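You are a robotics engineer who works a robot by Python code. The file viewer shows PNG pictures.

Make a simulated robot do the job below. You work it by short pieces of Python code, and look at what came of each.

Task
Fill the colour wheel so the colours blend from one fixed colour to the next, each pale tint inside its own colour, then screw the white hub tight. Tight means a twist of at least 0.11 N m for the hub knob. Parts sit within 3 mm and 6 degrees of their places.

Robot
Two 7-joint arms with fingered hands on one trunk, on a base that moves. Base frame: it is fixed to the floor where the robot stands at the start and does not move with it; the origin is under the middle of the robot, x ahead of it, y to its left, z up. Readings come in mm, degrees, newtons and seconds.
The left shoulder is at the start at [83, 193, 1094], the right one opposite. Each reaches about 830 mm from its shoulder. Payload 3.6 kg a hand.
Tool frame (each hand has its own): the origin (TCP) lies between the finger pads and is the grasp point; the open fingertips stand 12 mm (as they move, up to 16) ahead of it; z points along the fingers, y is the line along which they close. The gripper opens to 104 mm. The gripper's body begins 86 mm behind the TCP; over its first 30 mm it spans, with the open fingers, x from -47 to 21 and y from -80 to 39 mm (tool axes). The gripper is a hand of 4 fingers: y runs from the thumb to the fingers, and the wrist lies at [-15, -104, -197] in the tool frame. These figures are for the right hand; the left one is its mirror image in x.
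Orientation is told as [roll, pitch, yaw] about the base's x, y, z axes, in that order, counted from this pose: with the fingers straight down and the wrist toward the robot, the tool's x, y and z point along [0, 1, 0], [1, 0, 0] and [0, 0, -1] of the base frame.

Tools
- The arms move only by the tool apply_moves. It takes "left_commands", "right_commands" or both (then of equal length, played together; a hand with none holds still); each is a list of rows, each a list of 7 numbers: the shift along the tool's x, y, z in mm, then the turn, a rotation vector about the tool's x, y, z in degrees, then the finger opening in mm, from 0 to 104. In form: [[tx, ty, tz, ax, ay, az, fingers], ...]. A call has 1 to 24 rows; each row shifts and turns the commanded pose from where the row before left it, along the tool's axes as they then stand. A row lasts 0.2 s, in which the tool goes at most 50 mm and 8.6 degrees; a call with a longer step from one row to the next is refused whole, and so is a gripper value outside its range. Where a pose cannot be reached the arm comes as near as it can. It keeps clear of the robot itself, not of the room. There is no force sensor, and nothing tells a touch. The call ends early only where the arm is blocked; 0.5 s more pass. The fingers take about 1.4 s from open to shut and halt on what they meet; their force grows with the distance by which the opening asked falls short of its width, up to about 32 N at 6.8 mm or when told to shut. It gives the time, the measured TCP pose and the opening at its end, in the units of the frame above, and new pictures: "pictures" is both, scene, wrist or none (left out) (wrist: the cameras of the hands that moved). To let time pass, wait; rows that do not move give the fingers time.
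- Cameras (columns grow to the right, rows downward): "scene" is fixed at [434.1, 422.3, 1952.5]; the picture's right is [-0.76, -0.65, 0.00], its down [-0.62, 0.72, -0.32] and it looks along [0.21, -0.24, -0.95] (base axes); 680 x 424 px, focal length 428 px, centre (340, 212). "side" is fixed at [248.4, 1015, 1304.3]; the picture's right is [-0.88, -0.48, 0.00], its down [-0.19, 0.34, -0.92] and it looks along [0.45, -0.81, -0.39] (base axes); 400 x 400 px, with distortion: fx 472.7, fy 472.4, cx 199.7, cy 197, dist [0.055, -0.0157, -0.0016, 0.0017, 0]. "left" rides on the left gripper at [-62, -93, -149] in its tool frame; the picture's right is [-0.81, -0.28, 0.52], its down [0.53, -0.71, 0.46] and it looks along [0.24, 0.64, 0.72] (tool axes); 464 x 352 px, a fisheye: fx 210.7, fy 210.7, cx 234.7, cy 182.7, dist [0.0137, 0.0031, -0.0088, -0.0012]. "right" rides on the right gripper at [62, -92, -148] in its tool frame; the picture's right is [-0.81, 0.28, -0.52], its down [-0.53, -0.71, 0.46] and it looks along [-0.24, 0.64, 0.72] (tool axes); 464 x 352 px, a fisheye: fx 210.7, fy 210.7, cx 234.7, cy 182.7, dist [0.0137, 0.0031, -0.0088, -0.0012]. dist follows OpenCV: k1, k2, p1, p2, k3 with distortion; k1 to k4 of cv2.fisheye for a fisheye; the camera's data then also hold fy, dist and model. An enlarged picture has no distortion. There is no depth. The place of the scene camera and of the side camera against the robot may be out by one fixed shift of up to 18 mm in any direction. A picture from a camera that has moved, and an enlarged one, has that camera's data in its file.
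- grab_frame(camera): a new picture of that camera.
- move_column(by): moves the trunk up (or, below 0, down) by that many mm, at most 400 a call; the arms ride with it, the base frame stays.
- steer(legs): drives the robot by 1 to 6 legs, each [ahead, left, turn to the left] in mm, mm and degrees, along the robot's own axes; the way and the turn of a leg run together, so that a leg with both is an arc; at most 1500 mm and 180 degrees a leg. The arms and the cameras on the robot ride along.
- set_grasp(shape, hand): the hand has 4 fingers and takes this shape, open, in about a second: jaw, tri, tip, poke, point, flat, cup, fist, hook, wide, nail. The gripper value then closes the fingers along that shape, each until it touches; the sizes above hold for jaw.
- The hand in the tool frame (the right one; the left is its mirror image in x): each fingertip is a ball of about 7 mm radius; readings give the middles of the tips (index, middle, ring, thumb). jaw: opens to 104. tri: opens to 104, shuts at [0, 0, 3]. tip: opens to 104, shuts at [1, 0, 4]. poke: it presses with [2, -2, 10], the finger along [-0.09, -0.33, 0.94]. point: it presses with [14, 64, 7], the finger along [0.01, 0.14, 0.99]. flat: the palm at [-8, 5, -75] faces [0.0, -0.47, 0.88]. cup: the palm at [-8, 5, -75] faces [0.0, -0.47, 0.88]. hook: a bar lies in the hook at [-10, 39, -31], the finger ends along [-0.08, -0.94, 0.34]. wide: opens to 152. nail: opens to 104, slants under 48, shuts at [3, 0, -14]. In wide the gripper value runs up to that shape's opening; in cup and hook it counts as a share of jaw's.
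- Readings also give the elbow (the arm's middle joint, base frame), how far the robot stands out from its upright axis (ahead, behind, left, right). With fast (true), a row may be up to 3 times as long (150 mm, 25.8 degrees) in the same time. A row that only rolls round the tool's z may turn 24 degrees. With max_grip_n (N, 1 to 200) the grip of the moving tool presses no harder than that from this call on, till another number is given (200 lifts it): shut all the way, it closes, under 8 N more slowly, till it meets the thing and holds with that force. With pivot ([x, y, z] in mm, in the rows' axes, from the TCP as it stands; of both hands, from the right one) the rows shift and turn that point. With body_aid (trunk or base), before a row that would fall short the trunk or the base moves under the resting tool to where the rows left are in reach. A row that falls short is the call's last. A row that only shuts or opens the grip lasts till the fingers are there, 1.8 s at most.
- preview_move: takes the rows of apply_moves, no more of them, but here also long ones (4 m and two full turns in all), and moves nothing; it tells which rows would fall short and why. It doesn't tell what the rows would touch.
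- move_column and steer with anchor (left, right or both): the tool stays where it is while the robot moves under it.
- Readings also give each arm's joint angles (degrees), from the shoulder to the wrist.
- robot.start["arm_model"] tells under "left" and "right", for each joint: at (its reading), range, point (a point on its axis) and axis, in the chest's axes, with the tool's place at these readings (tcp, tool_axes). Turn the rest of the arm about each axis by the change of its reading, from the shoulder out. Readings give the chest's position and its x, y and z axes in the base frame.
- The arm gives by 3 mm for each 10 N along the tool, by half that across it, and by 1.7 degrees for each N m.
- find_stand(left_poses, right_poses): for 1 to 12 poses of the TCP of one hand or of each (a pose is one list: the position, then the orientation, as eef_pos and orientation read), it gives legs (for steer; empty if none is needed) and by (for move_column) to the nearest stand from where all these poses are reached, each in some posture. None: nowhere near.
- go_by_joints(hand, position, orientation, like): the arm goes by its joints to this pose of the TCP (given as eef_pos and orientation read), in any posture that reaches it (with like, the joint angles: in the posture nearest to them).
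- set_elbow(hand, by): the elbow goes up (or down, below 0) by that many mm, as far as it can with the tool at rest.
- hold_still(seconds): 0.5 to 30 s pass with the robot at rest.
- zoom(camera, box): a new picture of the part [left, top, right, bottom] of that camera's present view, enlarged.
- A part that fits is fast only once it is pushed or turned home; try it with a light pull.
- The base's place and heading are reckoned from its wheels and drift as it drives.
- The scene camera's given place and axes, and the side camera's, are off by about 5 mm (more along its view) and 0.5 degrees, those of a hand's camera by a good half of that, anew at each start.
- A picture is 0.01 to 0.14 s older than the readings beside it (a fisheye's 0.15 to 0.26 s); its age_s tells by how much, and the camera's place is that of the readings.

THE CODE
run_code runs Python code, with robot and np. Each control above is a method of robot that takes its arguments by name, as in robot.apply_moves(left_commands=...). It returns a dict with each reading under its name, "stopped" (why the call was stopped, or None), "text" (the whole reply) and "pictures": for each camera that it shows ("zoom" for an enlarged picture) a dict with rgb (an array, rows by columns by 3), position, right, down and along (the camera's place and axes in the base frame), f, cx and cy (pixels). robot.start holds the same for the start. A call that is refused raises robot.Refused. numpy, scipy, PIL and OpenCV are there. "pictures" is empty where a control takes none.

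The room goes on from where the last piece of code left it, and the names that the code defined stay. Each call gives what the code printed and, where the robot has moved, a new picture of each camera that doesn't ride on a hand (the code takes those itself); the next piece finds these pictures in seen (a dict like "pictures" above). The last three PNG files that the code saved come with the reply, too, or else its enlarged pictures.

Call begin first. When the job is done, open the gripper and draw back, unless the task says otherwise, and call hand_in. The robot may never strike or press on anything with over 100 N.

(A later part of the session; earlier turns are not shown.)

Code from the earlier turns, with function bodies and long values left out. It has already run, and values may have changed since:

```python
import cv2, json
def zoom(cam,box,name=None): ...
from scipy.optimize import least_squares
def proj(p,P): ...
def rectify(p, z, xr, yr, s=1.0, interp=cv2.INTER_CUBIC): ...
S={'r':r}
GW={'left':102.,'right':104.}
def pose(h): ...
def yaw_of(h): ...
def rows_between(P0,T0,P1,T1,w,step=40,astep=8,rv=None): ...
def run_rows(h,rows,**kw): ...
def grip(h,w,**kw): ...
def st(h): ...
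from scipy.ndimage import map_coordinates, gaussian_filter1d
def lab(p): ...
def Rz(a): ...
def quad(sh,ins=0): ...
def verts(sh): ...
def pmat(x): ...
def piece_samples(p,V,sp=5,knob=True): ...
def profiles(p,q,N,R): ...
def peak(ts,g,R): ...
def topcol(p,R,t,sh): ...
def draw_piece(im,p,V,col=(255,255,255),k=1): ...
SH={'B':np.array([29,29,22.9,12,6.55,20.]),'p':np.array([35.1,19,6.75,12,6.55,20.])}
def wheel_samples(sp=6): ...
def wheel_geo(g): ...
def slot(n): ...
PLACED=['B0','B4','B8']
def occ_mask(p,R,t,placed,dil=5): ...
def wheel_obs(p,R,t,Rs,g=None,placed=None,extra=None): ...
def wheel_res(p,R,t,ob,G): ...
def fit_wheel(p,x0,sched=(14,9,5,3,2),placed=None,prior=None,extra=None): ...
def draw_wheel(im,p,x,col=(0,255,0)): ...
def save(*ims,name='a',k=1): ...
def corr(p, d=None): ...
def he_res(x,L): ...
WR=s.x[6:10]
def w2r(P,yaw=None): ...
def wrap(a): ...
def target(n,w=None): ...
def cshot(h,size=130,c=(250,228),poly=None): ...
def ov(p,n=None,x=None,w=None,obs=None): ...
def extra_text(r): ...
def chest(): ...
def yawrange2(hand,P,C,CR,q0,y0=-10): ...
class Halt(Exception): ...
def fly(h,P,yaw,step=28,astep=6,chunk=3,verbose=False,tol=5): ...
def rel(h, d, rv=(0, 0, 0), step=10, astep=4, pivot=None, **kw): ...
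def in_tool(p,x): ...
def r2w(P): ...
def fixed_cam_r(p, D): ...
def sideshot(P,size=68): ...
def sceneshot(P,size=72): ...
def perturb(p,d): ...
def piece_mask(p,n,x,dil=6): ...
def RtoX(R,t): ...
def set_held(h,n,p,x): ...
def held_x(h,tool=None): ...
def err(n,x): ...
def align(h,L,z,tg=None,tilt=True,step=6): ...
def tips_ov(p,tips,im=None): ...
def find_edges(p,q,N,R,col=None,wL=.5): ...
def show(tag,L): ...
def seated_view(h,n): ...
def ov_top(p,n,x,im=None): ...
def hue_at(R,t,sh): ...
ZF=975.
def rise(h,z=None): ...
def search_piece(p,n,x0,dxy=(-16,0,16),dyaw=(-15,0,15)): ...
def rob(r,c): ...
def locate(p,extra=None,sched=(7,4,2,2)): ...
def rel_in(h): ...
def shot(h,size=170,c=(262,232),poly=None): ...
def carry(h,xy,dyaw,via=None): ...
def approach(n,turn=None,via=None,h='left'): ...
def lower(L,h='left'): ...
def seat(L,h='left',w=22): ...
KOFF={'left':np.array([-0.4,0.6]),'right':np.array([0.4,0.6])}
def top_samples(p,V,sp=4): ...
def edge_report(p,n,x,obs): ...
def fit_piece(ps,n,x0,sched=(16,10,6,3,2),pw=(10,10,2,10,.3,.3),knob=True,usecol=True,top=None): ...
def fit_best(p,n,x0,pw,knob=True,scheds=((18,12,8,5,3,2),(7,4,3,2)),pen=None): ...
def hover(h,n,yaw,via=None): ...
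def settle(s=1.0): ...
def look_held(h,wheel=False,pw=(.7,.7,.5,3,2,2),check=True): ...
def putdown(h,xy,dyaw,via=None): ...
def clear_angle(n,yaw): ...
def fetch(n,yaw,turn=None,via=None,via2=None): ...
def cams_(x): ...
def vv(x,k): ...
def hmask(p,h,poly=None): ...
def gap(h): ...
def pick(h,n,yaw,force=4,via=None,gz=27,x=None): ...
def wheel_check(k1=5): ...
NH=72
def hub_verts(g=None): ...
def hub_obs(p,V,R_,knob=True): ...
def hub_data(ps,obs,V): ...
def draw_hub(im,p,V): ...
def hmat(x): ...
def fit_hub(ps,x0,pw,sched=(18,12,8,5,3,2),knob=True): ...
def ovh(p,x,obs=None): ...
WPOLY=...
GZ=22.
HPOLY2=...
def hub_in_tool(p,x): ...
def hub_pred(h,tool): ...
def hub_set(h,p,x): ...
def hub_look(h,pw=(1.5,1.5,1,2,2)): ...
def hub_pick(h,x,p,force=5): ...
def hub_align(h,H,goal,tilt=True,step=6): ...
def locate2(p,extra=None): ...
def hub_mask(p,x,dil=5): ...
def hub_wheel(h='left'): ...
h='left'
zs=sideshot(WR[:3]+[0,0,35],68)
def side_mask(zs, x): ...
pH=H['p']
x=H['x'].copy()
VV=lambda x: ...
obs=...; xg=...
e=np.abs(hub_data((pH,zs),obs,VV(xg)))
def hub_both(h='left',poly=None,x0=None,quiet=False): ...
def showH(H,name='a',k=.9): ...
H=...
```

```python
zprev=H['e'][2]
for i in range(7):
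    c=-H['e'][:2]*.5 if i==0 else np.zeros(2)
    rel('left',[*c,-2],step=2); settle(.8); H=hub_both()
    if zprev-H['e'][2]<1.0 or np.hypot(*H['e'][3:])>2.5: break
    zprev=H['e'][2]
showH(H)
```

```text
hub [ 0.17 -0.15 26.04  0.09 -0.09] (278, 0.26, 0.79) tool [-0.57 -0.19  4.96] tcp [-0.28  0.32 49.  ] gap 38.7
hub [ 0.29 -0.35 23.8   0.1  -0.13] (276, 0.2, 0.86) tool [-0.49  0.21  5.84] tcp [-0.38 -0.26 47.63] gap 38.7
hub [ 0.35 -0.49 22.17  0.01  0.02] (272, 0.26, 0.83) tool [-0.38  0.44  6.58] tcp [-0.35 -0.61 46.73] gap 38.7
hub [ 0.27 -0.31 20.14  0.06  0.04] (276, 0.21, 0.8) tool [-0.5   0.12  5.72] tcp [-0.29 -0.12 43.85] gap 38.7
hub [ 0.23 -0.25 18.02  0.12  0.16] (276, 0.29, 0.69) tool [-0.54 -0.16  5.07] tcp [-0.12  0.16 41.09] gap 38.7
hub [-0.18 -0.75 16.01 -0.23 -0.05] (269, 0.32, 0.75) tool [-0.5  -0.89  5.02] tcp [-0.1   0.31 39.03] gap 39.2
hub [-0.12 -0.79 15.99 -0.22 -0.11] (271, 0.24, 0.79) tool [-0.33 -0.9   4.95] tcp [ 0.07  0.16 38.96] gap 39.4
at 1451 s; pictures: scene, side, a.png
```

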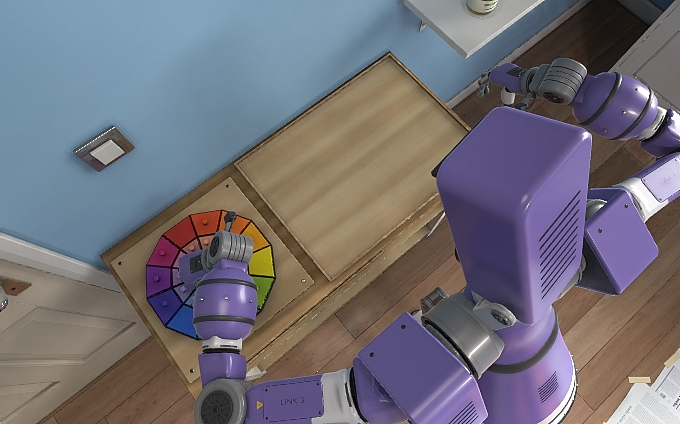

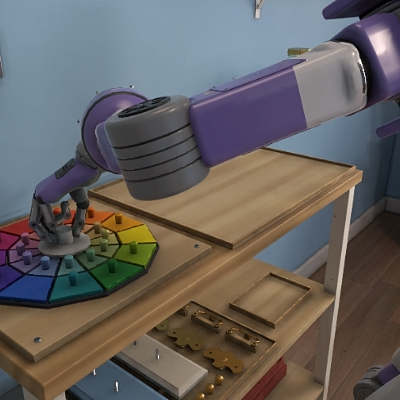

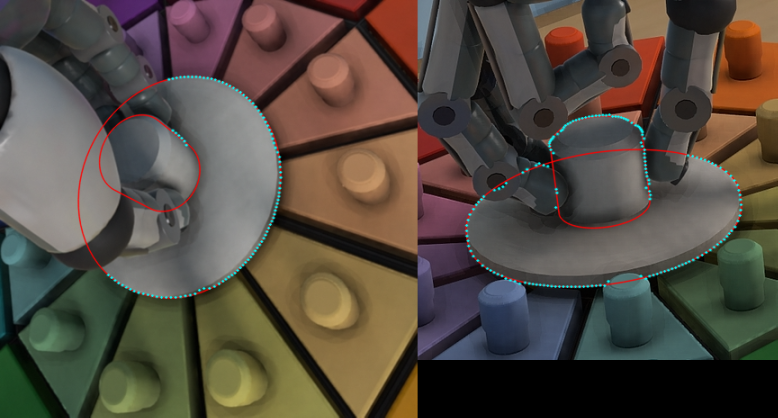

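```python
def turn(deg,dz=0,astep=5,h='left',axis=None):
    # turn about the vertical line through the hub's axis
    H=S['H']; P0,T0=pose(h); c=P0+(np.r_[H['x'][:2],H['p']['tool'][0][2]]-H['p']['tool'][0]) if axis is None else axis
    n=int(np.ceil(abs(deg)/astep)); rows=[]; P,T=P0.copy(),T0.copy(); Rm=Rz(deg/n)
    for i in range(n):
        P1=c+Rm@(P-c)+[0,0,dz/n]; rows+=rows_between(P,T,P1,Rm@T,GW[h],50,8.5); P,T=P1,Rm@T
    r=run_rows(h,rows)
    if extra_text(r): print(extra_text(r))
    settle(.8)
def polar(p,x,r0=19,r1=41):
    rr=np.arange(r0,r1,.4); aa=np.radians(np.arange(0,360,.5)); A_,R_=np.meshgrid(aa,rr)
    P=np.c_[R_.ravel()*np.cos(A_.ravel())+x[0],R_.ravel()*np.sin(A_.ravel())+x[1],np.full(A_.size,x[2]+4.1)]
    uv=proj(p,P).astype(np.float32); return cv2.remap(p['rgb'].mean(2).astype(np.float32),uv[:,0].reshape(A_.shape),uv[:,1].reshape(A_.shape),cv2.INTER_LINEAR)
ims=[]
for i in range(3):
    turn(-43); H=hub_both(); st('left'); ims.append(H['zs']['rgb'][100:340])
save(*ims,name='b'); showH(H,k=.7)
```

```text
hub [-0.26 -0.59 15.93 -0.18 -0.03] (272, 0.41, 0.74) tool [-0.21 -0.67  3.67] tcp [ 0.3  -0.2  37.61] gap 39.0
left [809.6, 474.0, 911.8] [-0.7, -1.0, 6.8] w 25.0 q [76.0, 74.2, -70.1, 105.6, 43.4, -55.3, 62.4] el [470.7, 643.4, 1172.6] ch [271.0, 185.8, 1238.2] t 1454.4
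hub [-0.45 -0.42 15.98 -0.22 -0.12] (284, 0.42, 0.66) tool [-0.58 -1.27  3.14] tcp [ 0.86 -0.56 37.13] gap 38.7
left [809.9, 473.8, 911.7] [-0.9, -1.1, -36.2] w 23.3 q [81.0, 75.6, -74.1, 90.9, 93.7, -38.8, -16.9] el [470.4, 646.1, 1183.1] ch [272.4, 185.2, 1236.7] t 1457.3
hub [ 0.4  -1.29 15.21 -0.17 -0.19] (269, 0.44, 0.66) tool [0.36 0.03 4.87] tcp [ 0.04 -1.17 38.09] gap 38.8
left [809.5, 472.5, 911.0] [-0.9, -1.1, -79.0] w 22.6 q [81.8, 62.2, -65.4, 64.2, 116.7, -71.1, -77.9] el [521.7, 602.2, 1153.6] ch [272.6, 185.4, 1236.7] t 1460.2
at 1460 s; pictures: scene, side, b.png, a.png
```

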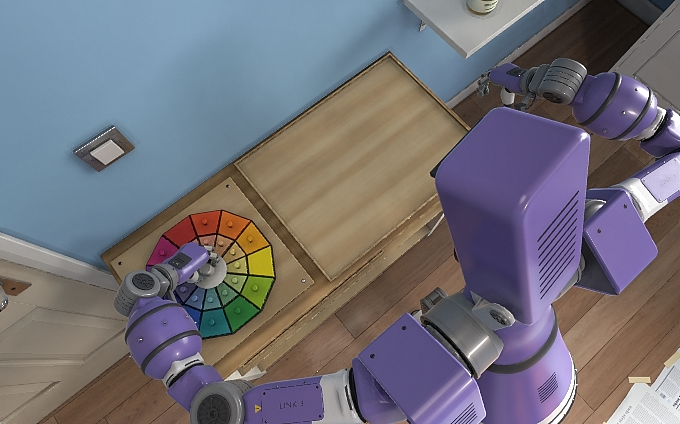

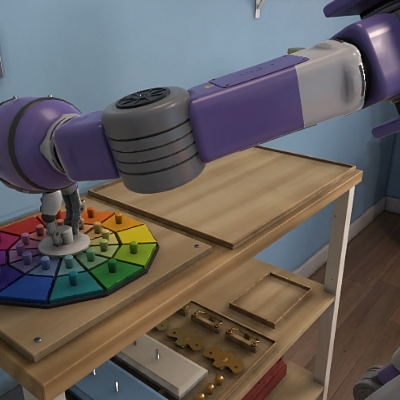

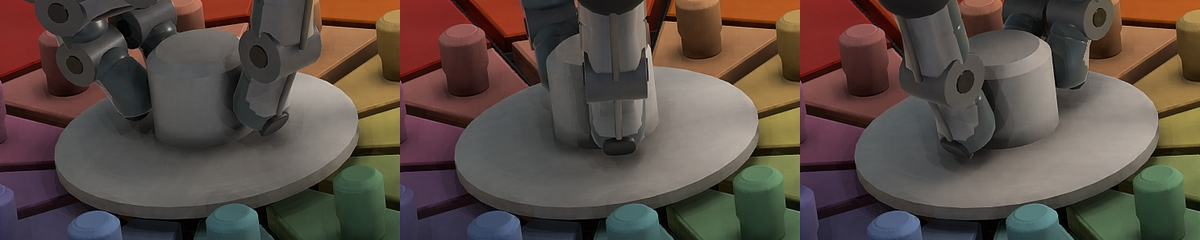

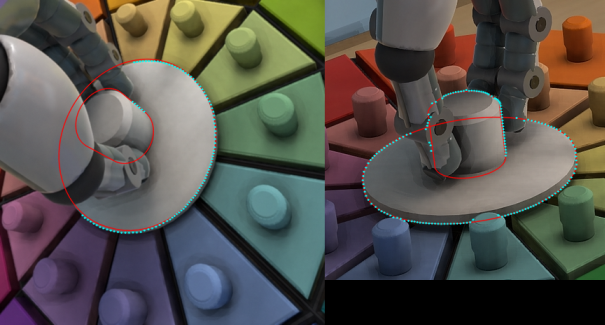

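```python
AX=WR[:2]+[-0.1,-0.7]
def hub_z(zs=None,z0=None):
    zs=sideshot(WR[:3]+[0,0,30],68) if zs is None else zs; z=S.get('hz',16.) if z0 is None else z0; V0=hub_verts()
    for R_ in(6,3,2):
        ob=hub_obs(zs,V0+np.r_[AX,WR[2]+z],R_,False); I=ob[0]; m=I<NH; ob=tuple(a[m] for a in ob)
        z=least_squares(lambda z: rob(hub_data([zs],[ob],V0+np.r_[AX,WR[2]+z[0]]),.5),[z]).x[0]
    S['hz']=z; S['zs']=zs; return round(z,3)
print(hub_z())
Y0,Y1=50,-80
def regrip(force=5,h='left',yaw=None):
    yaw=Y0 if yaw is None else yaw
    grip(h,46); settle(.5); z=hub_z(); zo=z
    fly(h,[*AX,WR[2]+z+23.5],yaw,astep=7.5,chunk=6); settle(.6)
    for i in range(2):
        p=cshot(h,150,(258,232),WPOLY); x,o,q=fit_hub(p,np.r_[AX,WR[2]+z],(3,3,.3,.02,.02),(10,6,3,2)); it=hub_in_tool(p,x); dv=np.r_[it[:2]-KOFF[h],it[2]-5.5]
        if np.linalg.norm(dv)>5 or q[0]<40: save(ovh(p,x,o[0]),name='bad'); raise Halt('hub not as expected')
        if np.linalg.norm(dv)<.7: break
        rel(h,p['tool'][1]@dv); settle(.6)
    hub_set(h,p,x); S['H']=dict(p=p,x=x)
    grip(h,0,max_grip_n=force); settle(.8); return zo
def axis_now(h='left'):
    P,T=pose(h); return P+T@np.r_[KOFF[h],0]
for s_ in range(2):
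    zo=regrip(); print('open z',zo,'gripped z',hub_z(),'gap',gap('left'))
    for i in range(3): turn(-43,dz=-.3,axis=axis_now()); print('   yaw',yaw_of('left'),'z',hub_z(),np.array(S['r']['left_fingertips'])[[0,1,3],:2].ravel())
save(S['zs']['rgb'])
```

```text
15.446
big joint change [ 81.8  62.2 -65.4  64.3 116.6 -71.1 -77.7] [ 80.8  75.2 -73.7  91.4  90.6 -40.  -14.4]
big joint change [ 80.8  75.2 -73.7  91.4  90.6 -40.  -14.4] [ 80.4  73.9 -74.7 105.5  44.2 -56.2  62.6]
open z 15.435 gripped z 15.433 gap 39.150000000000006
   yaw 7.4 z 15.29 [ -8.7  17.8  10.   18.9  -0.8 -21. ]
   yaw -35.8 z 15.153 [ -9.7  18.3   9.4  16.9  -0.8 -21. ]
   yaw -79.0 z 15.015 [ -8.2  16.2   9.7  18.7   0.4 -20.4]
big joint change [ 84.3  63.  -69.8  65.4 117.1 -69.4 -77.2] [ 80.8  75.6 -74.   91.5  91.1 -39.3 -14.8]
big joint change [ 80.8  75.6 -74.   91.5  91.1 -39.3 -14.8] [ 82.   74.1 -76.3 105.7  44.3 -55.9  63.3]
open z 15.013 gripped z 15.014 gap 39.5
   yaw 7.3 z 14.875 [ -8.4  18.8   9.2  17.7   0.5 -20.3]
   yaw -36.0 z 14.72 [ -8.4  18.8   8.8  18.6   1.3 -21.6]
   yaw -79.0 z 14.569 [ -9.1  18.8   9.   16.7   0.1 -20.2]
at 1501 s; pictures: scene, side, a.png
```

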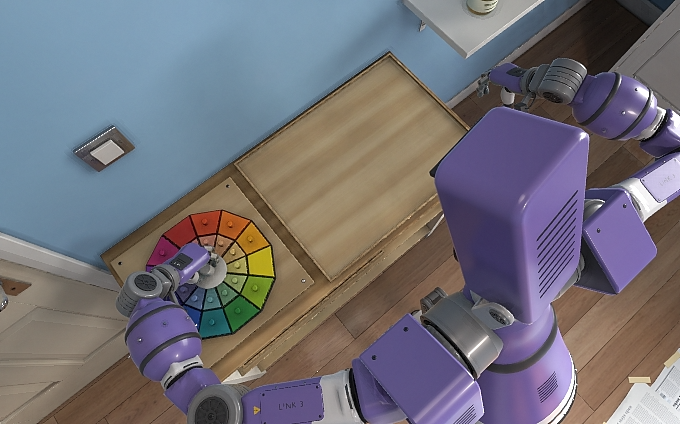

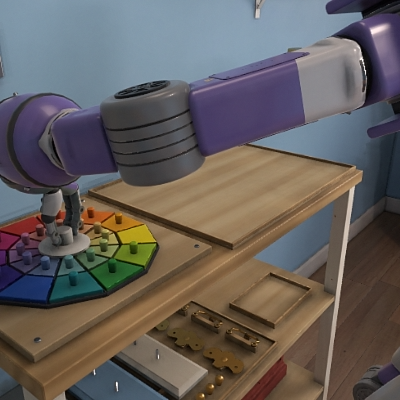

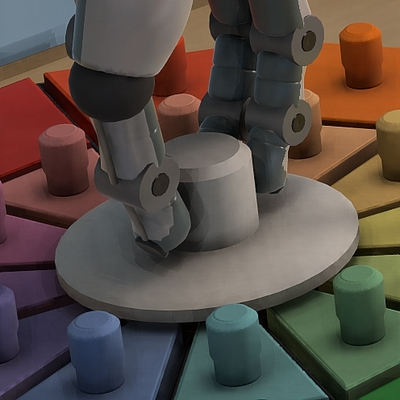

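```python
def regrip(force=5,h='left',yaw=None):
    yaw=Y0 if yaw is None else yaw
    grip(h,46); settle(.5); z=hub_z(); zo=z
    fly(h,[*AX,WR[2]+z+23.5],yaw,astep=7.5,chunk=3); settle(.6)
    for i in range(2):
        p=cshot(h,150,(258,232),WPOLY); x,o,q=fit_hub(p,np.r_[AX,WR[2]+z],(3,3,.3,.02,.02),(10,6,3,2)); it=hub_in_tool(p,x); dv=np.r_[it[:2]-KOFF[h],it[2]-5.5]
        if np.linalg.norm(dv)>5 or q[0]<40: save(ovh(p,x,o[0]),name='bad'); raise Halt('hub not as expected')
        if np.linalg.norm(dv)<.7: break
        rel(h,p['tool'][1]@dv); settle(.6)
    hub_set(h,p,x); S['H']=dict(p=p,x=x)
    grip(h,0,max_grip_n=force); settle(.8); return zo
done=False
for s_ in range(8):
    zo=regrip(); z0=hub_z(); out=[z0]; seg=[-43]*3 if z0>13.4 else [-21.5]*6
    for a in seg:
        turn(a,dz=a/43*.25,axis=axis_now()); z1=hub_z(); out.append(z1)
        if (z0-z1)<.55*abs(a)/360*1.25: done=True; break
        z0=z1
    print(s_,np.round(out,3).tolist(),'yaw',yaw_of('left'),np.array(S['r']['left_fingertips'])[[0,1,3],:2].ravel())
    if done: break
save(S['zs']['rgb'])
```

```text
big joint change [ 83.6  75.5 -76.7  91.3  91.9 -39.6 -14.9] [ 83.8  76.3 -79.2  99.9  62.  -41.1  30.7]
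0 [14.572, 14.451, 14.314, 14.171] yaw -79.0 [ -8.8  17.7   9.4  17.4   0.4 -20.8]
1 [14.175, 14.024, 13.88, 13.745] yaw -79.4 [ -8.9  18.9   8.7  18.4  -0.2 -21.1]
big joint change [ 84.1  75.3 -78.   90.8  92.5 -39.1 -15.6] [ 86.2  76.7 -82.1 100.2  62.1 -40.3  30.9]
2 [13.739, 13.599, 13.465, 13.309] yaw -79.2 [ -8.6  16.2   9.   17.8  -0.8 -21.4]
big joint change [ 87.6  75.2 -82.7  91.   92.2 -37.7 -14.6] [ 86.9  76.4 -82.9  99.8  62.2 -40.2  31. ]
3 [13.317, 13.247, 13.181, 13.11, 13.041, 12.97, 12.897] yaw -79.0 [ -9.   19.2   9.9  18.1  -0.7 -19.2]
big joint change [ 88.5  75.6 -84.   90.8  93.7 -37.1 -15.7] [ 87.8  76.7 -84.5 100.1  61.8 -39.4  31.4]
4 [12.877, 12.818, 12.759, 12.69, 12.616, 12.558, 12.473] yaw -79.2 [ -8.4  18.1   8.7  18.4  -0.6 -20.7]
big joint change [ 92.3  75.5 -88.1  91.2  93.7 -36.7 -14.9] [ 91.8  76.8 -88.3 100.1  63.  -39.1  31.5]
5 [12.467, 12.404, 12.321, 12.242, 12.215] yaw -36.2 [-10.6  17.1   8.1  18.9   0.4 -20.9]
at 1641 s; pictures: scene, side, a.png
```

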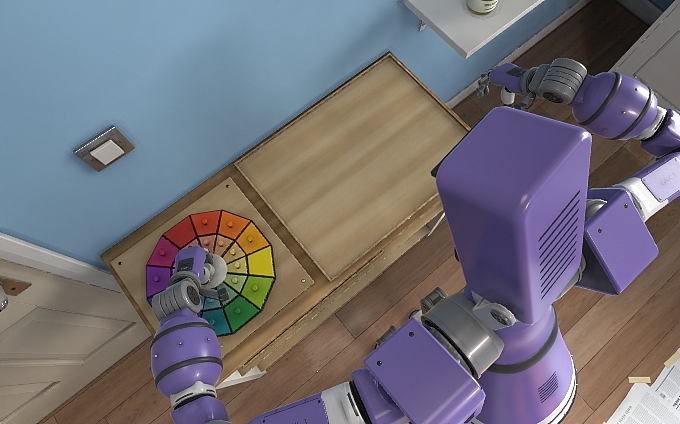

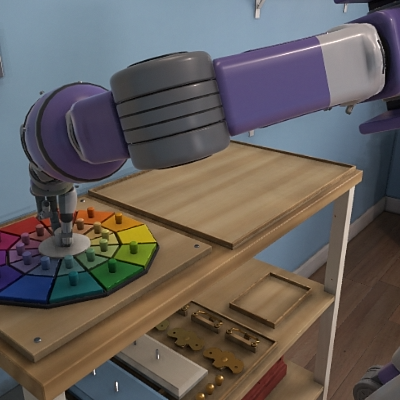

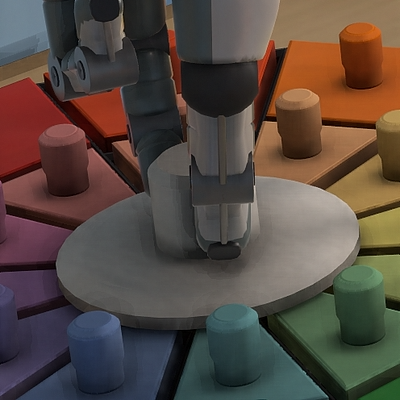

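```python
def edge_set(p,extra):
    H_,W_=p['rgb'].shape[:2]; km=np.zeros((H_,W_),np.uint8); pts=[];tgs=[];outs=[]
    for m in PLACED:
        R,t=pmat(target(m)); sh=SH[m[0]]; V=verts(sh)@R.T+t
        if ((V-p['position'])@p['along']).min()<30: continue
        if m not in('B0','B4','B8'): cv2.fillConvexPoly(km,cv2.convexHull(proj(p,V[12:]).clip(-3000,3000).round().astype(np.int32)),1)
        qd=np.c_[quad(sh,.35),np.full(4,11.55)]@R.T+t
        for i in range(4):
            a,b=qd[i],qd[(i+1)%4]; L_=np.linalg.norm(b-a); tg=(b-a)/L_; out=np.cross(tg,[0,0,1])
            if out@(a-t)<0: out=-out
            for s in np.arange(4,L_-3,2):
                X=a+tg*s; v=p['position']-X
                if out@v/np.linalg.norm(v)<-.05: pts.append(X); tgs.append(tg); outs.append(out)
    km=(cv2.dilate(km,np.ones((11,11),np.uint8))>0)|extra; pts,tgs,outs=map(np.array,(pts,tgs,outs))
    q=proj(p,pts); dd=proj(p,pts+tgs)-q; N=np.c_[dd[:,1],-dd[:,0]]; N/=np.linalg.norm(N,axis=1)[:,None]; N*=np.sign(((proj(p,pts+outs)-q)*N).sum(1))[:,None]
    ok=(q[:,0]>1)&(q[:,0]<W_-2)&(q[:,1]>1)&(q[:,1]<H_-2); ok[ok]=~km[q[ok,1].astype(int),q[ok,0].astype(int)]
    return pts[ok],q[ok],N[ok]
def edge_t(p,q,N,R_=6):
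    ts,pr,ok=profiles(p,q,N,R_); g=-gaussian_filter1d(pr[...,0]+.5*np.hypot(pr[...,1],pr[...,2]),1.5,axis=1,order=1)*2
    t_,b=peak(ts,g,R_); return t_,ok&(b>2)
def wide(): return cshot('left',200,(280,236),WPOLY)
def moved(pa,pb):
    # true motion of the hand between two pictures (mm, degrees; base axes, about the TCP)
    lab(pa); lab(pb); d0,_=locate2(pa,hub_mask(pa,np.r_[AX,WR[2]+12.2,0,0],10)); p=perturb(pa,d0)
    X,q,N=edge_set(p,hub_mask(p,np.r_[AX,WR[2]+12.2,0,0],12)); ta,oa=edge_t(pa,q,N); d=np.zeros(6)
    q=q+N*ta[:,None]
    for R_ in(10,5,3):
        sh=proj(perturb(p,d),X)-proj(p,X); tb,ob=edge_t(pb,q+sh,N,R_); ok=oa&ob; dl=tb+(sh*N).sum(1)
        f=lambda d:(((proj(perturb(p,d),X)-proj(p,X))*N).sum(1)-dl)[ok]
        s=least_squares(lambda d: rob(f(d),.3*R_/3),d); d=s.x
    return d,int(ok.sum()),round(float(np.median(np.abs(f(d)))),3)
np.set_printoptions(precision=3)
turn(-12,axis=axis_now(),astep=3); print(hub_z(),np.array(S['r']['left_fingertips'])[[0,1,3],:2].ravel(),yaw_of('left')); pa=wide()
grip('left',46); settle(1.5); pb=wide(); print('spring back',moved(pa,pb),hub_z(),yaw_of('left'))
settle(1); pc=wide(); print('at rest',moved(pb,pc))
grip('left',0,max_grip_n=5); settle(1.5); pd=wide(); print('closing again',moved(pc,pd),hub_z())
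save(pa['rgb'],pb['rgb'],k=.7)
```

```text
12.226 [ -8.4  17.    8.3  19.2   0.4 -20.9] -47.9
spring back (array([ 0.343,  0.11 ,  0.19 ,  0.007, -0.012, -0.023]), 343, 0.047) 12.224 -48.0
at rest (array([-0.011, -0.018, -0.018, -0.014, -0.01 , -0.003]), 341, 0.027)
closing again (array([ 0.191, -0.295, -0.144, -0.028, -0.034, -0.021]), 342, 0.051) 12.205
at 1650 s; pictures: scene, side, a.png
```

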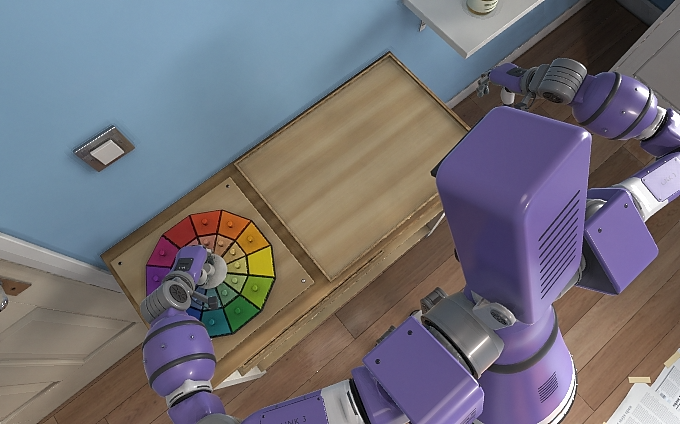

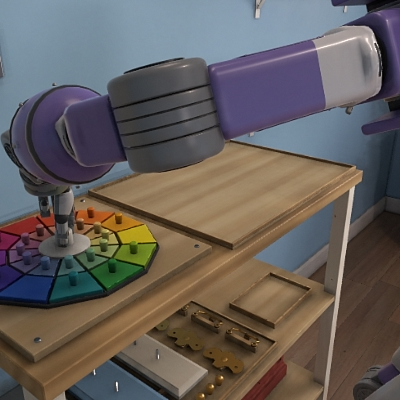

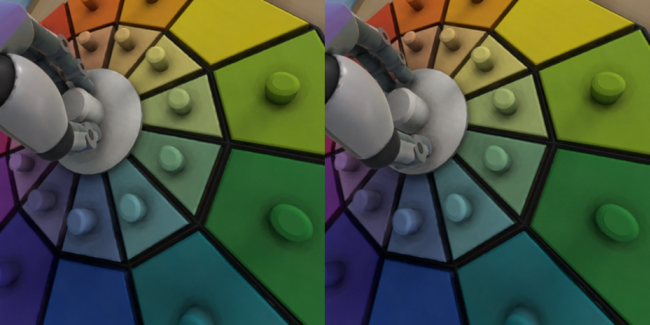

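```python
from scipy.ndimage import gaussian_filter
def disc_view(p,s=5):
    return rectify(p,WR[2]+12.2+4.1,(AX[0]-46,AX[0]+46),(AX[1]-46,AX[1]+46),s).mean(2)
def hp(im): return np.clip(128+(gaussian_filter(im,1.2)-gaussian_filter(im,9))*35,0,255).astype(np.uint8)
LOG=[]
def snap(tag):
    z=hub_z(); LOG.append((tag,S['zs'])); f=np.array(S['r']['left_fingertips'])
    print(tag,'yaw',yaw_of('left'),'z',z,f[[0,1,3],:2].ravel())
regrip(force=10,yaw=55); snap('start')
for i in range(4): turn(-8,axis=axis_now(),astep=3); snap(i)
pa=wide(); grip('left',46); settle(1.5); pb=wide(); print('spring back',moved(pa,pb)); snap('open')
save(*[np.dstack([hp(disc_view(LOG[i][1]))]*3) for i in(0,2,5)],k=.9)
```

```text
big joint change [ 90.4  73.7 -85.   85.5 107.6 -41.6 -38.1] [ 91.9  76.5 -88.4  95.9  78.1 -35.9   7.8]
start yaw 54.8 z 12.213 [ -8.9  17.1   8.8  18.5   0.  -20.4]
0 yaw 47.1 z 12.222 [ -8.9  18.    9.5  17.5  -2.  -19.9]
1 yaw 39.3 z 12.19 [ -8.8  17.8   9.   17.9  -1.1 -20.1]
2 yaw 31.3 z 12.16 [ -8.8  17.8   8.2  17.    0.1 -19.1]
3 yaw 23.2 z 12.186 [ -9.7  18.2   8.2  17.    2.4 -19.1]
spring back (array([-0.399, -1.454,  0.118, -0.103,  0.054, -0.187]), 350, 0.046)
open yaw 22.9 z 12.172 [ -8.6  29.8   8.8  29.8   0.  -30.5]
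at 1673 s; pictures: scene, side, a.png
```

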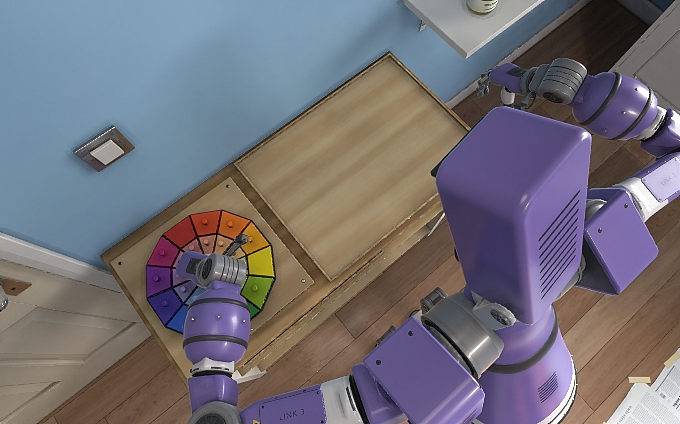

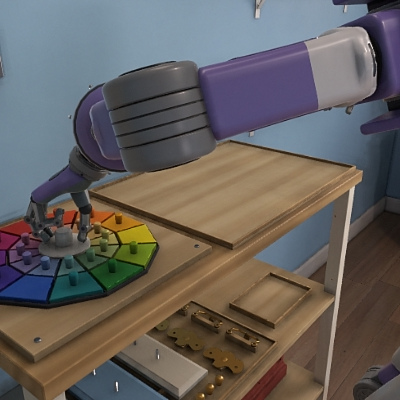

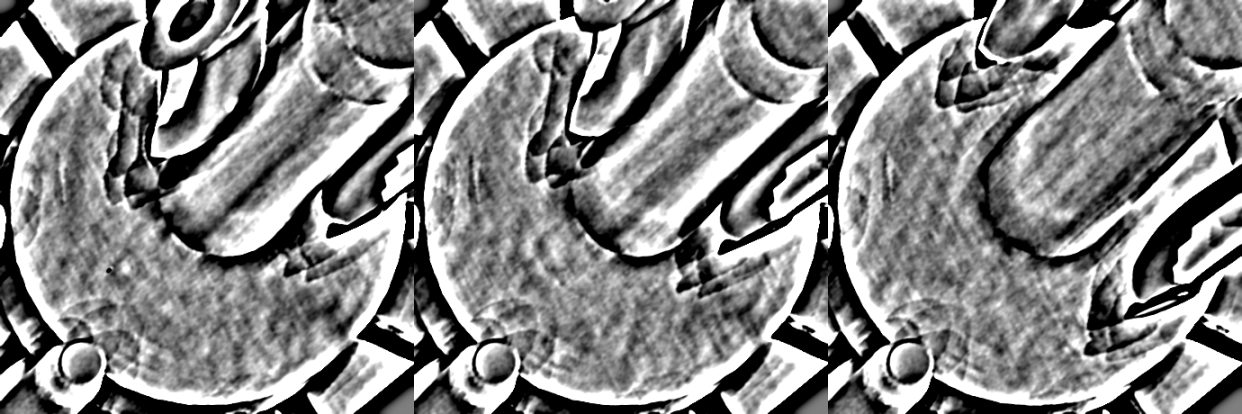

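```python
def polar_hp(p):
    rr=np.arange(24,41,.25); aa=np.radians(np.arange(60,165,.25)); A_,R_=np.meshgrid(aa,rr)
    P=np.c_[R_.ravel()*np.cos(A_.ravel())+AX[0],R_.ravel()*np.sin(A_.ravel())+AX[1],np.full(A_.size,WR[2]+16.3)]
    uv=proj(p,P).astype(np.float32); im=cv2.remap(p['rgb'].mean(2).astype(np.float32),uv[:,0].reshape(A_.shape),uv[:,1].reshape(A_.shape),cv2.INTER_LINEAR)
    return im
def avg_side(k=5):
    ps=[sideshot(WR[:3]+[0,0,30],68) for _ in range(k)]; p=dict(ps[0]); p['rgb']=np.mean([q['rgb'] for q in ps],0); return p
before=avg_side()
regrip(force=15,yaw=55); snap('start')
for i in range(4): turn(-8,axis=axis_now(),astep=3); snap(i)
pa=wide(); grip('left',46); settle(1.5); pb=wide(); print('spring back',moved(pa,pb)); snap('open')
after=avg_side()
save(*[np.dstack([hp(disc_view(q))]*3) for q in(before,after)],k=.9)
```

```text
start yaw 54.9 z 12.155 [ -8.9  18.    9.4  18.5   0.2 -19.9]
0 yaw 47.2 z 12.169 [ -8.9  18.   10.2  17.5  -2.2 -19.6]
1 yaw 39.4 z 12.145 [-10.2  16.8  10.2  17.5  -0.5 -18.4]
2 yaw 30.9 z 12.16 [ -8.6  17.4   8.9  16.9   4.6 -17.9]
3 yaw 23.1 z 12.154 [ -8.   17.7   8.8  14.6   2.4 -18.7]
spring back (array([ 1.312, -3.407,  0.051, -0.227, -0.142, -0.135]), 334, 0.054)
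open yaw 22.9 z 12.136 [ -9.2  31.    7.9  29.9   0.2 -31.9]
at 1690 s; pictures: scene, side, a.png
```

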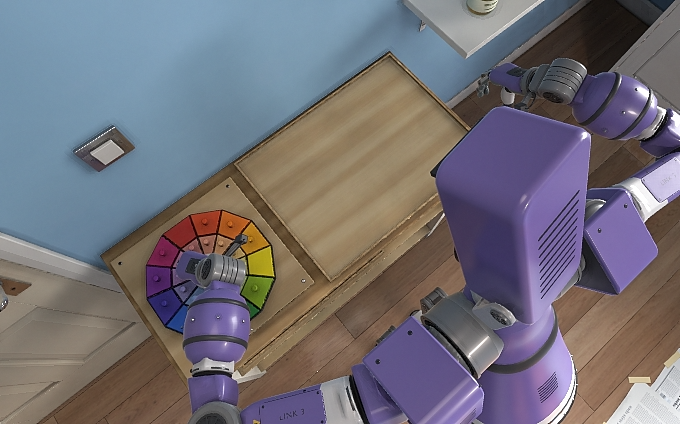

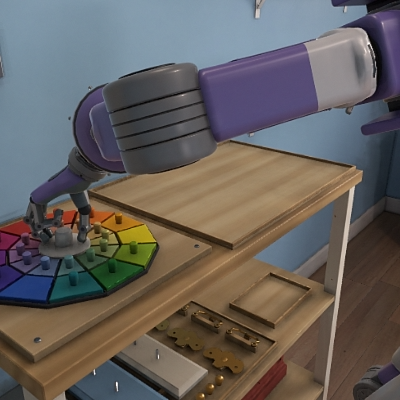

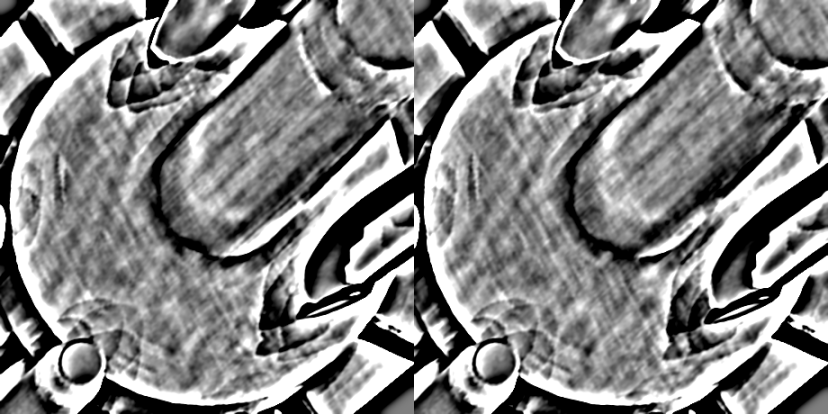

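```python
def twist(pa,pb):
    d,nn,me=moved(pa,pb); p=cshot('left',150,(258,232),WPOLY)
    x,o,q=fit_hub(p,np.r_[AX,WR[2]+12.2],(3,3,.3,.02,.02),(10,6,3,2)); off=(p['tool'][0]-x[:3])[:2]/1000
    F=-d[:2]/.15; Mt=-d[5]/1.7; M=Mt+off[0]*F[1]-off[1]*F[0]
    print('  back',d,'F',F,'off mm',off*1000,'M tcp %.3f  M hub axis %.3f'%(Mt,M)); return M
twist(pa,pb)
def stroke(force,deg,yaw=30):
    regrip(force=force,yaw=yaw); turn(-deg,axis=axis_now(),astep=3); pa=wide(); f=np.array(S['r']['left_fingertips'])[[0,1,3],:2].ravel()
    grip('left',46); settle(1.5); pb=wide(); print(force,'N',deg,'deg',f,'z',np.mean([hub_z() for _ in range(3)]).round(3)); return twist(pa,pb)
for dg in(9,15,21): stroke(15,dg)
save(S['zs']['rgb'],k=.7)
```

```text
back [ 1.312 -3.407  0.051 -0.227 -0.142 -0.135] F [-8.745 22.712] off mm [0.017 0.041] M tcp 0.079  M hub axis 0.080
15 N 9 deg [ -8.3  18.3   9.   15.9  -2.5 -20.3] z 12.141
  back [-0.147 -0.835  0.304 -0.041  0.045 -0.3  ] F [0.983 5.568] off mm [-0.538  0.449] M tcp 0.177  M hub axis 0.173
15 N 15 deg [ -8.8  18.7  10.8  17.   -4.  -17.5] z 12.141
  back [ 0.232 -0.798  0.104 -0.04  -0.036 -0.229] F [-1.544  5.319] off mm [-1.123 -0.425] M tcp 0.135  M hub axis 0.128
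15 N 21 deg [ -8.8  17.4   8.6  18.4  -1.4 -17.7] z 12.142
  back [-0.045  1.772  0.027  0.102  0.016 -0.303] F [  0.303 -11.815] off mm [-0.716 -0.008] M tcp 0.178  M hub axis 0.187
at 1722 s; pictures: scene, side, a.png
```

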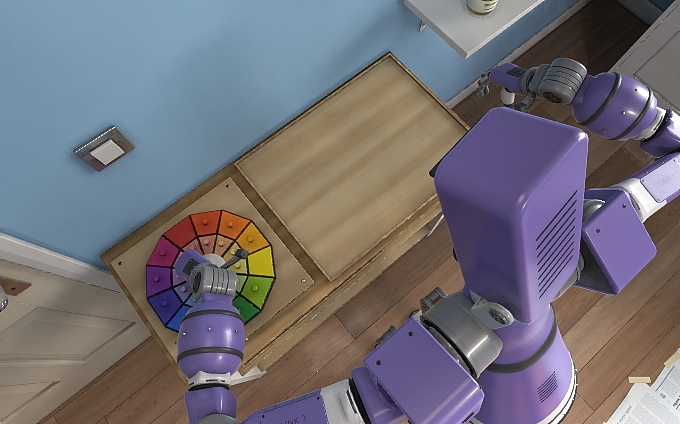

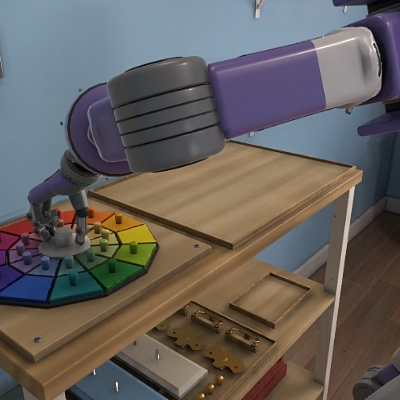

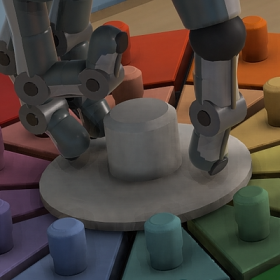

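```python
rel('left',[0,0,30],step=8); rise('left',1010); fly('left',[720,620,1060],-10); fly('left',[600,700,1060],0); grip('left',90); grip('right',60); settle(1); st('left'); st('right')
wa,wb,ia,ib=wheel_check(); save(ia,name='a',k=1.2); save(ib,name='b',k=1.0)
print('hub z',hub_z())
s0=robot.start['pictures']['scene']['rgb']; s1=robot.grab_frame(camera='scene')['pictures']['scene']['rgb']
d0=robot.start['pictures']['side']['rgb']; d1=robot.grab_frame(camera='side')['pictures']['side']['rgb']
save(s0[110:190,60:150],s1[110:190,60:150],d0[30:110,230:350],d1[30:110,230:350],name='c',k=2.5)
```

```text
left [601.1, 698.7, 1060.3] [0.0, 0.0, 0.0] w 91.2 q [108.9, 127.0, -83.9, 112.1, 96.2, -55.9, -5.1] el [215.3, 663.5, 1243.1] ch [271.3, 185.5, 1238.1] t 1731.8
right [530.0, -279.7, 1019.1] [0.2, -0.1, -20.3] w 58.7 q [138.7, 108.1, -114.2, 130.4, -116.6, 65.6, -142.9] el [139.1, -297.3, 1187.5] ch [271.3, 185.5, 1238.1] t 1731.8
hub z 12.117
at 1732 s; pictures: scene, side, a.png, b.png, c.png
```

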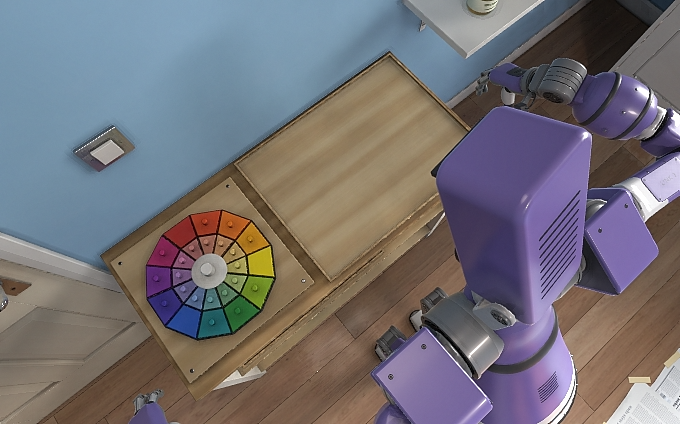

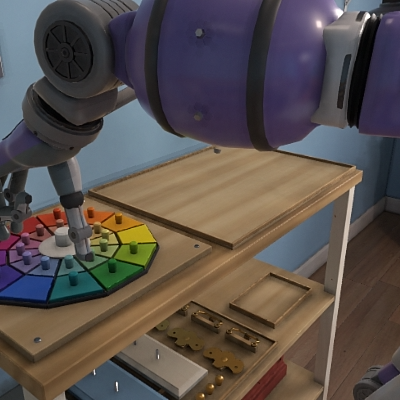

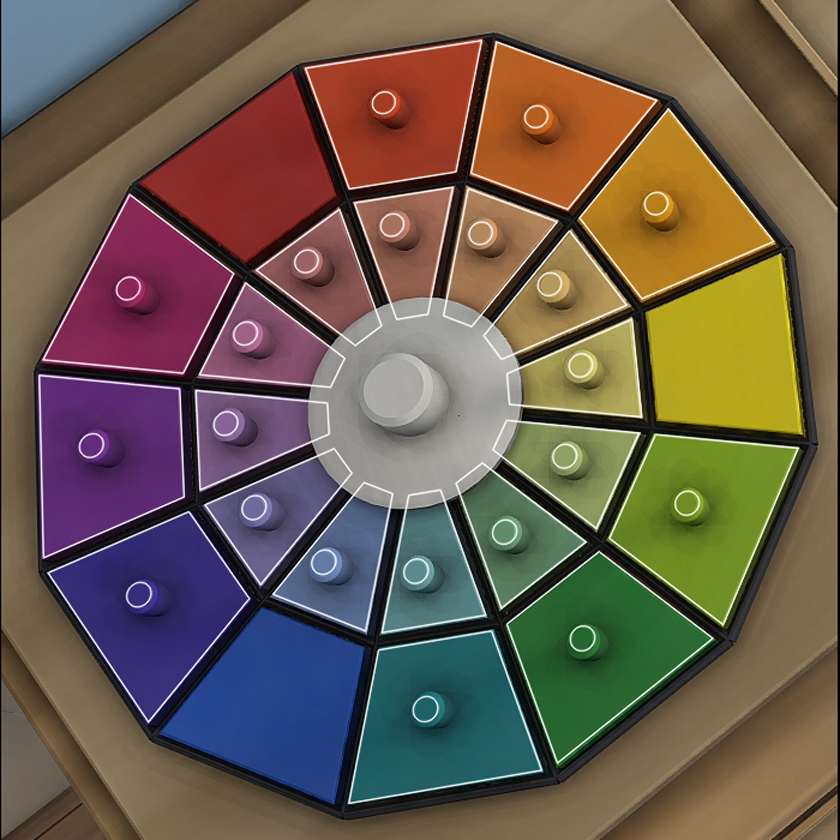

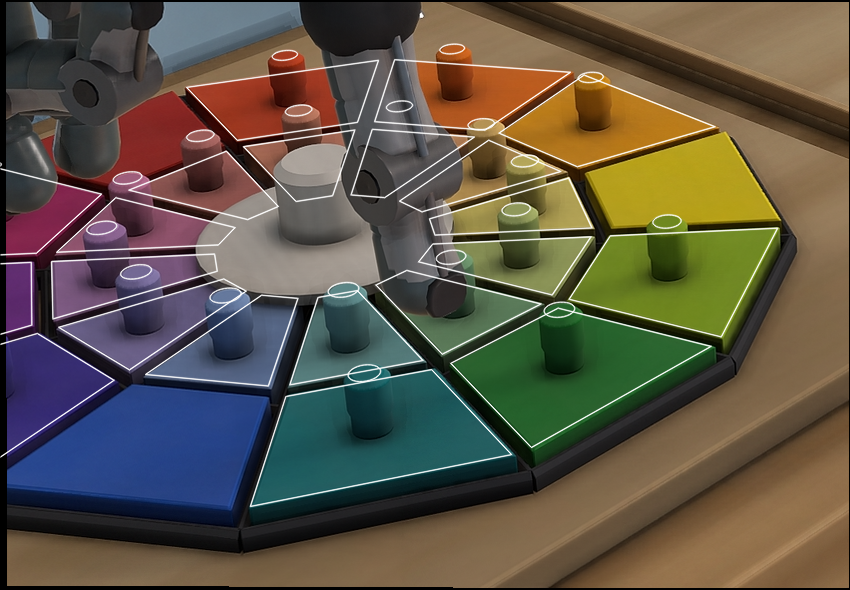

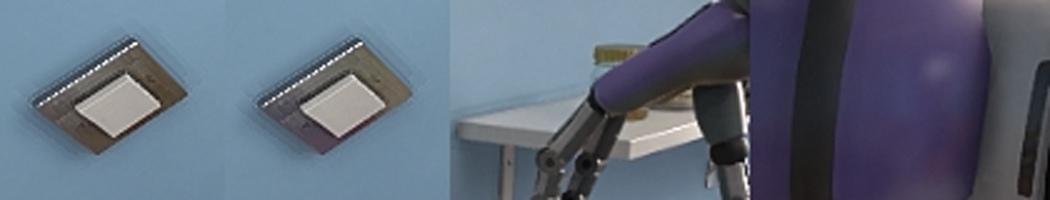

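```python
save(robot.start['pictures']['right']['rgb'],robot.grab_frame(camera='right')['pictures']['right']['rgb'],zoom('right',[130,0,350,170])['rgb'])
```

```text
at 1732 s; pictures: a.png
```

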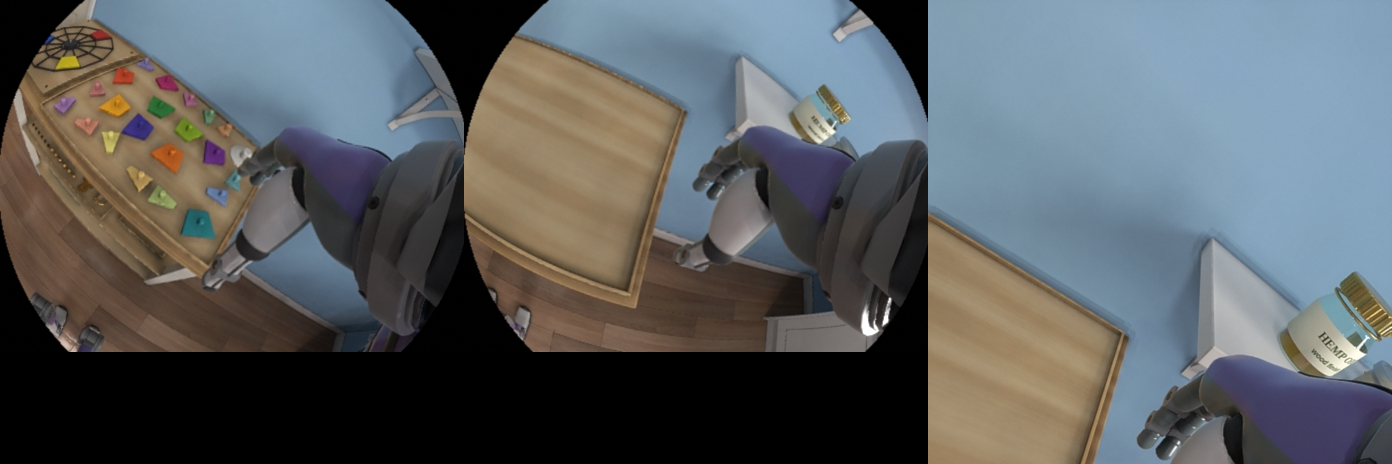

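Request:
hand_in()

```text
Handed in.
```

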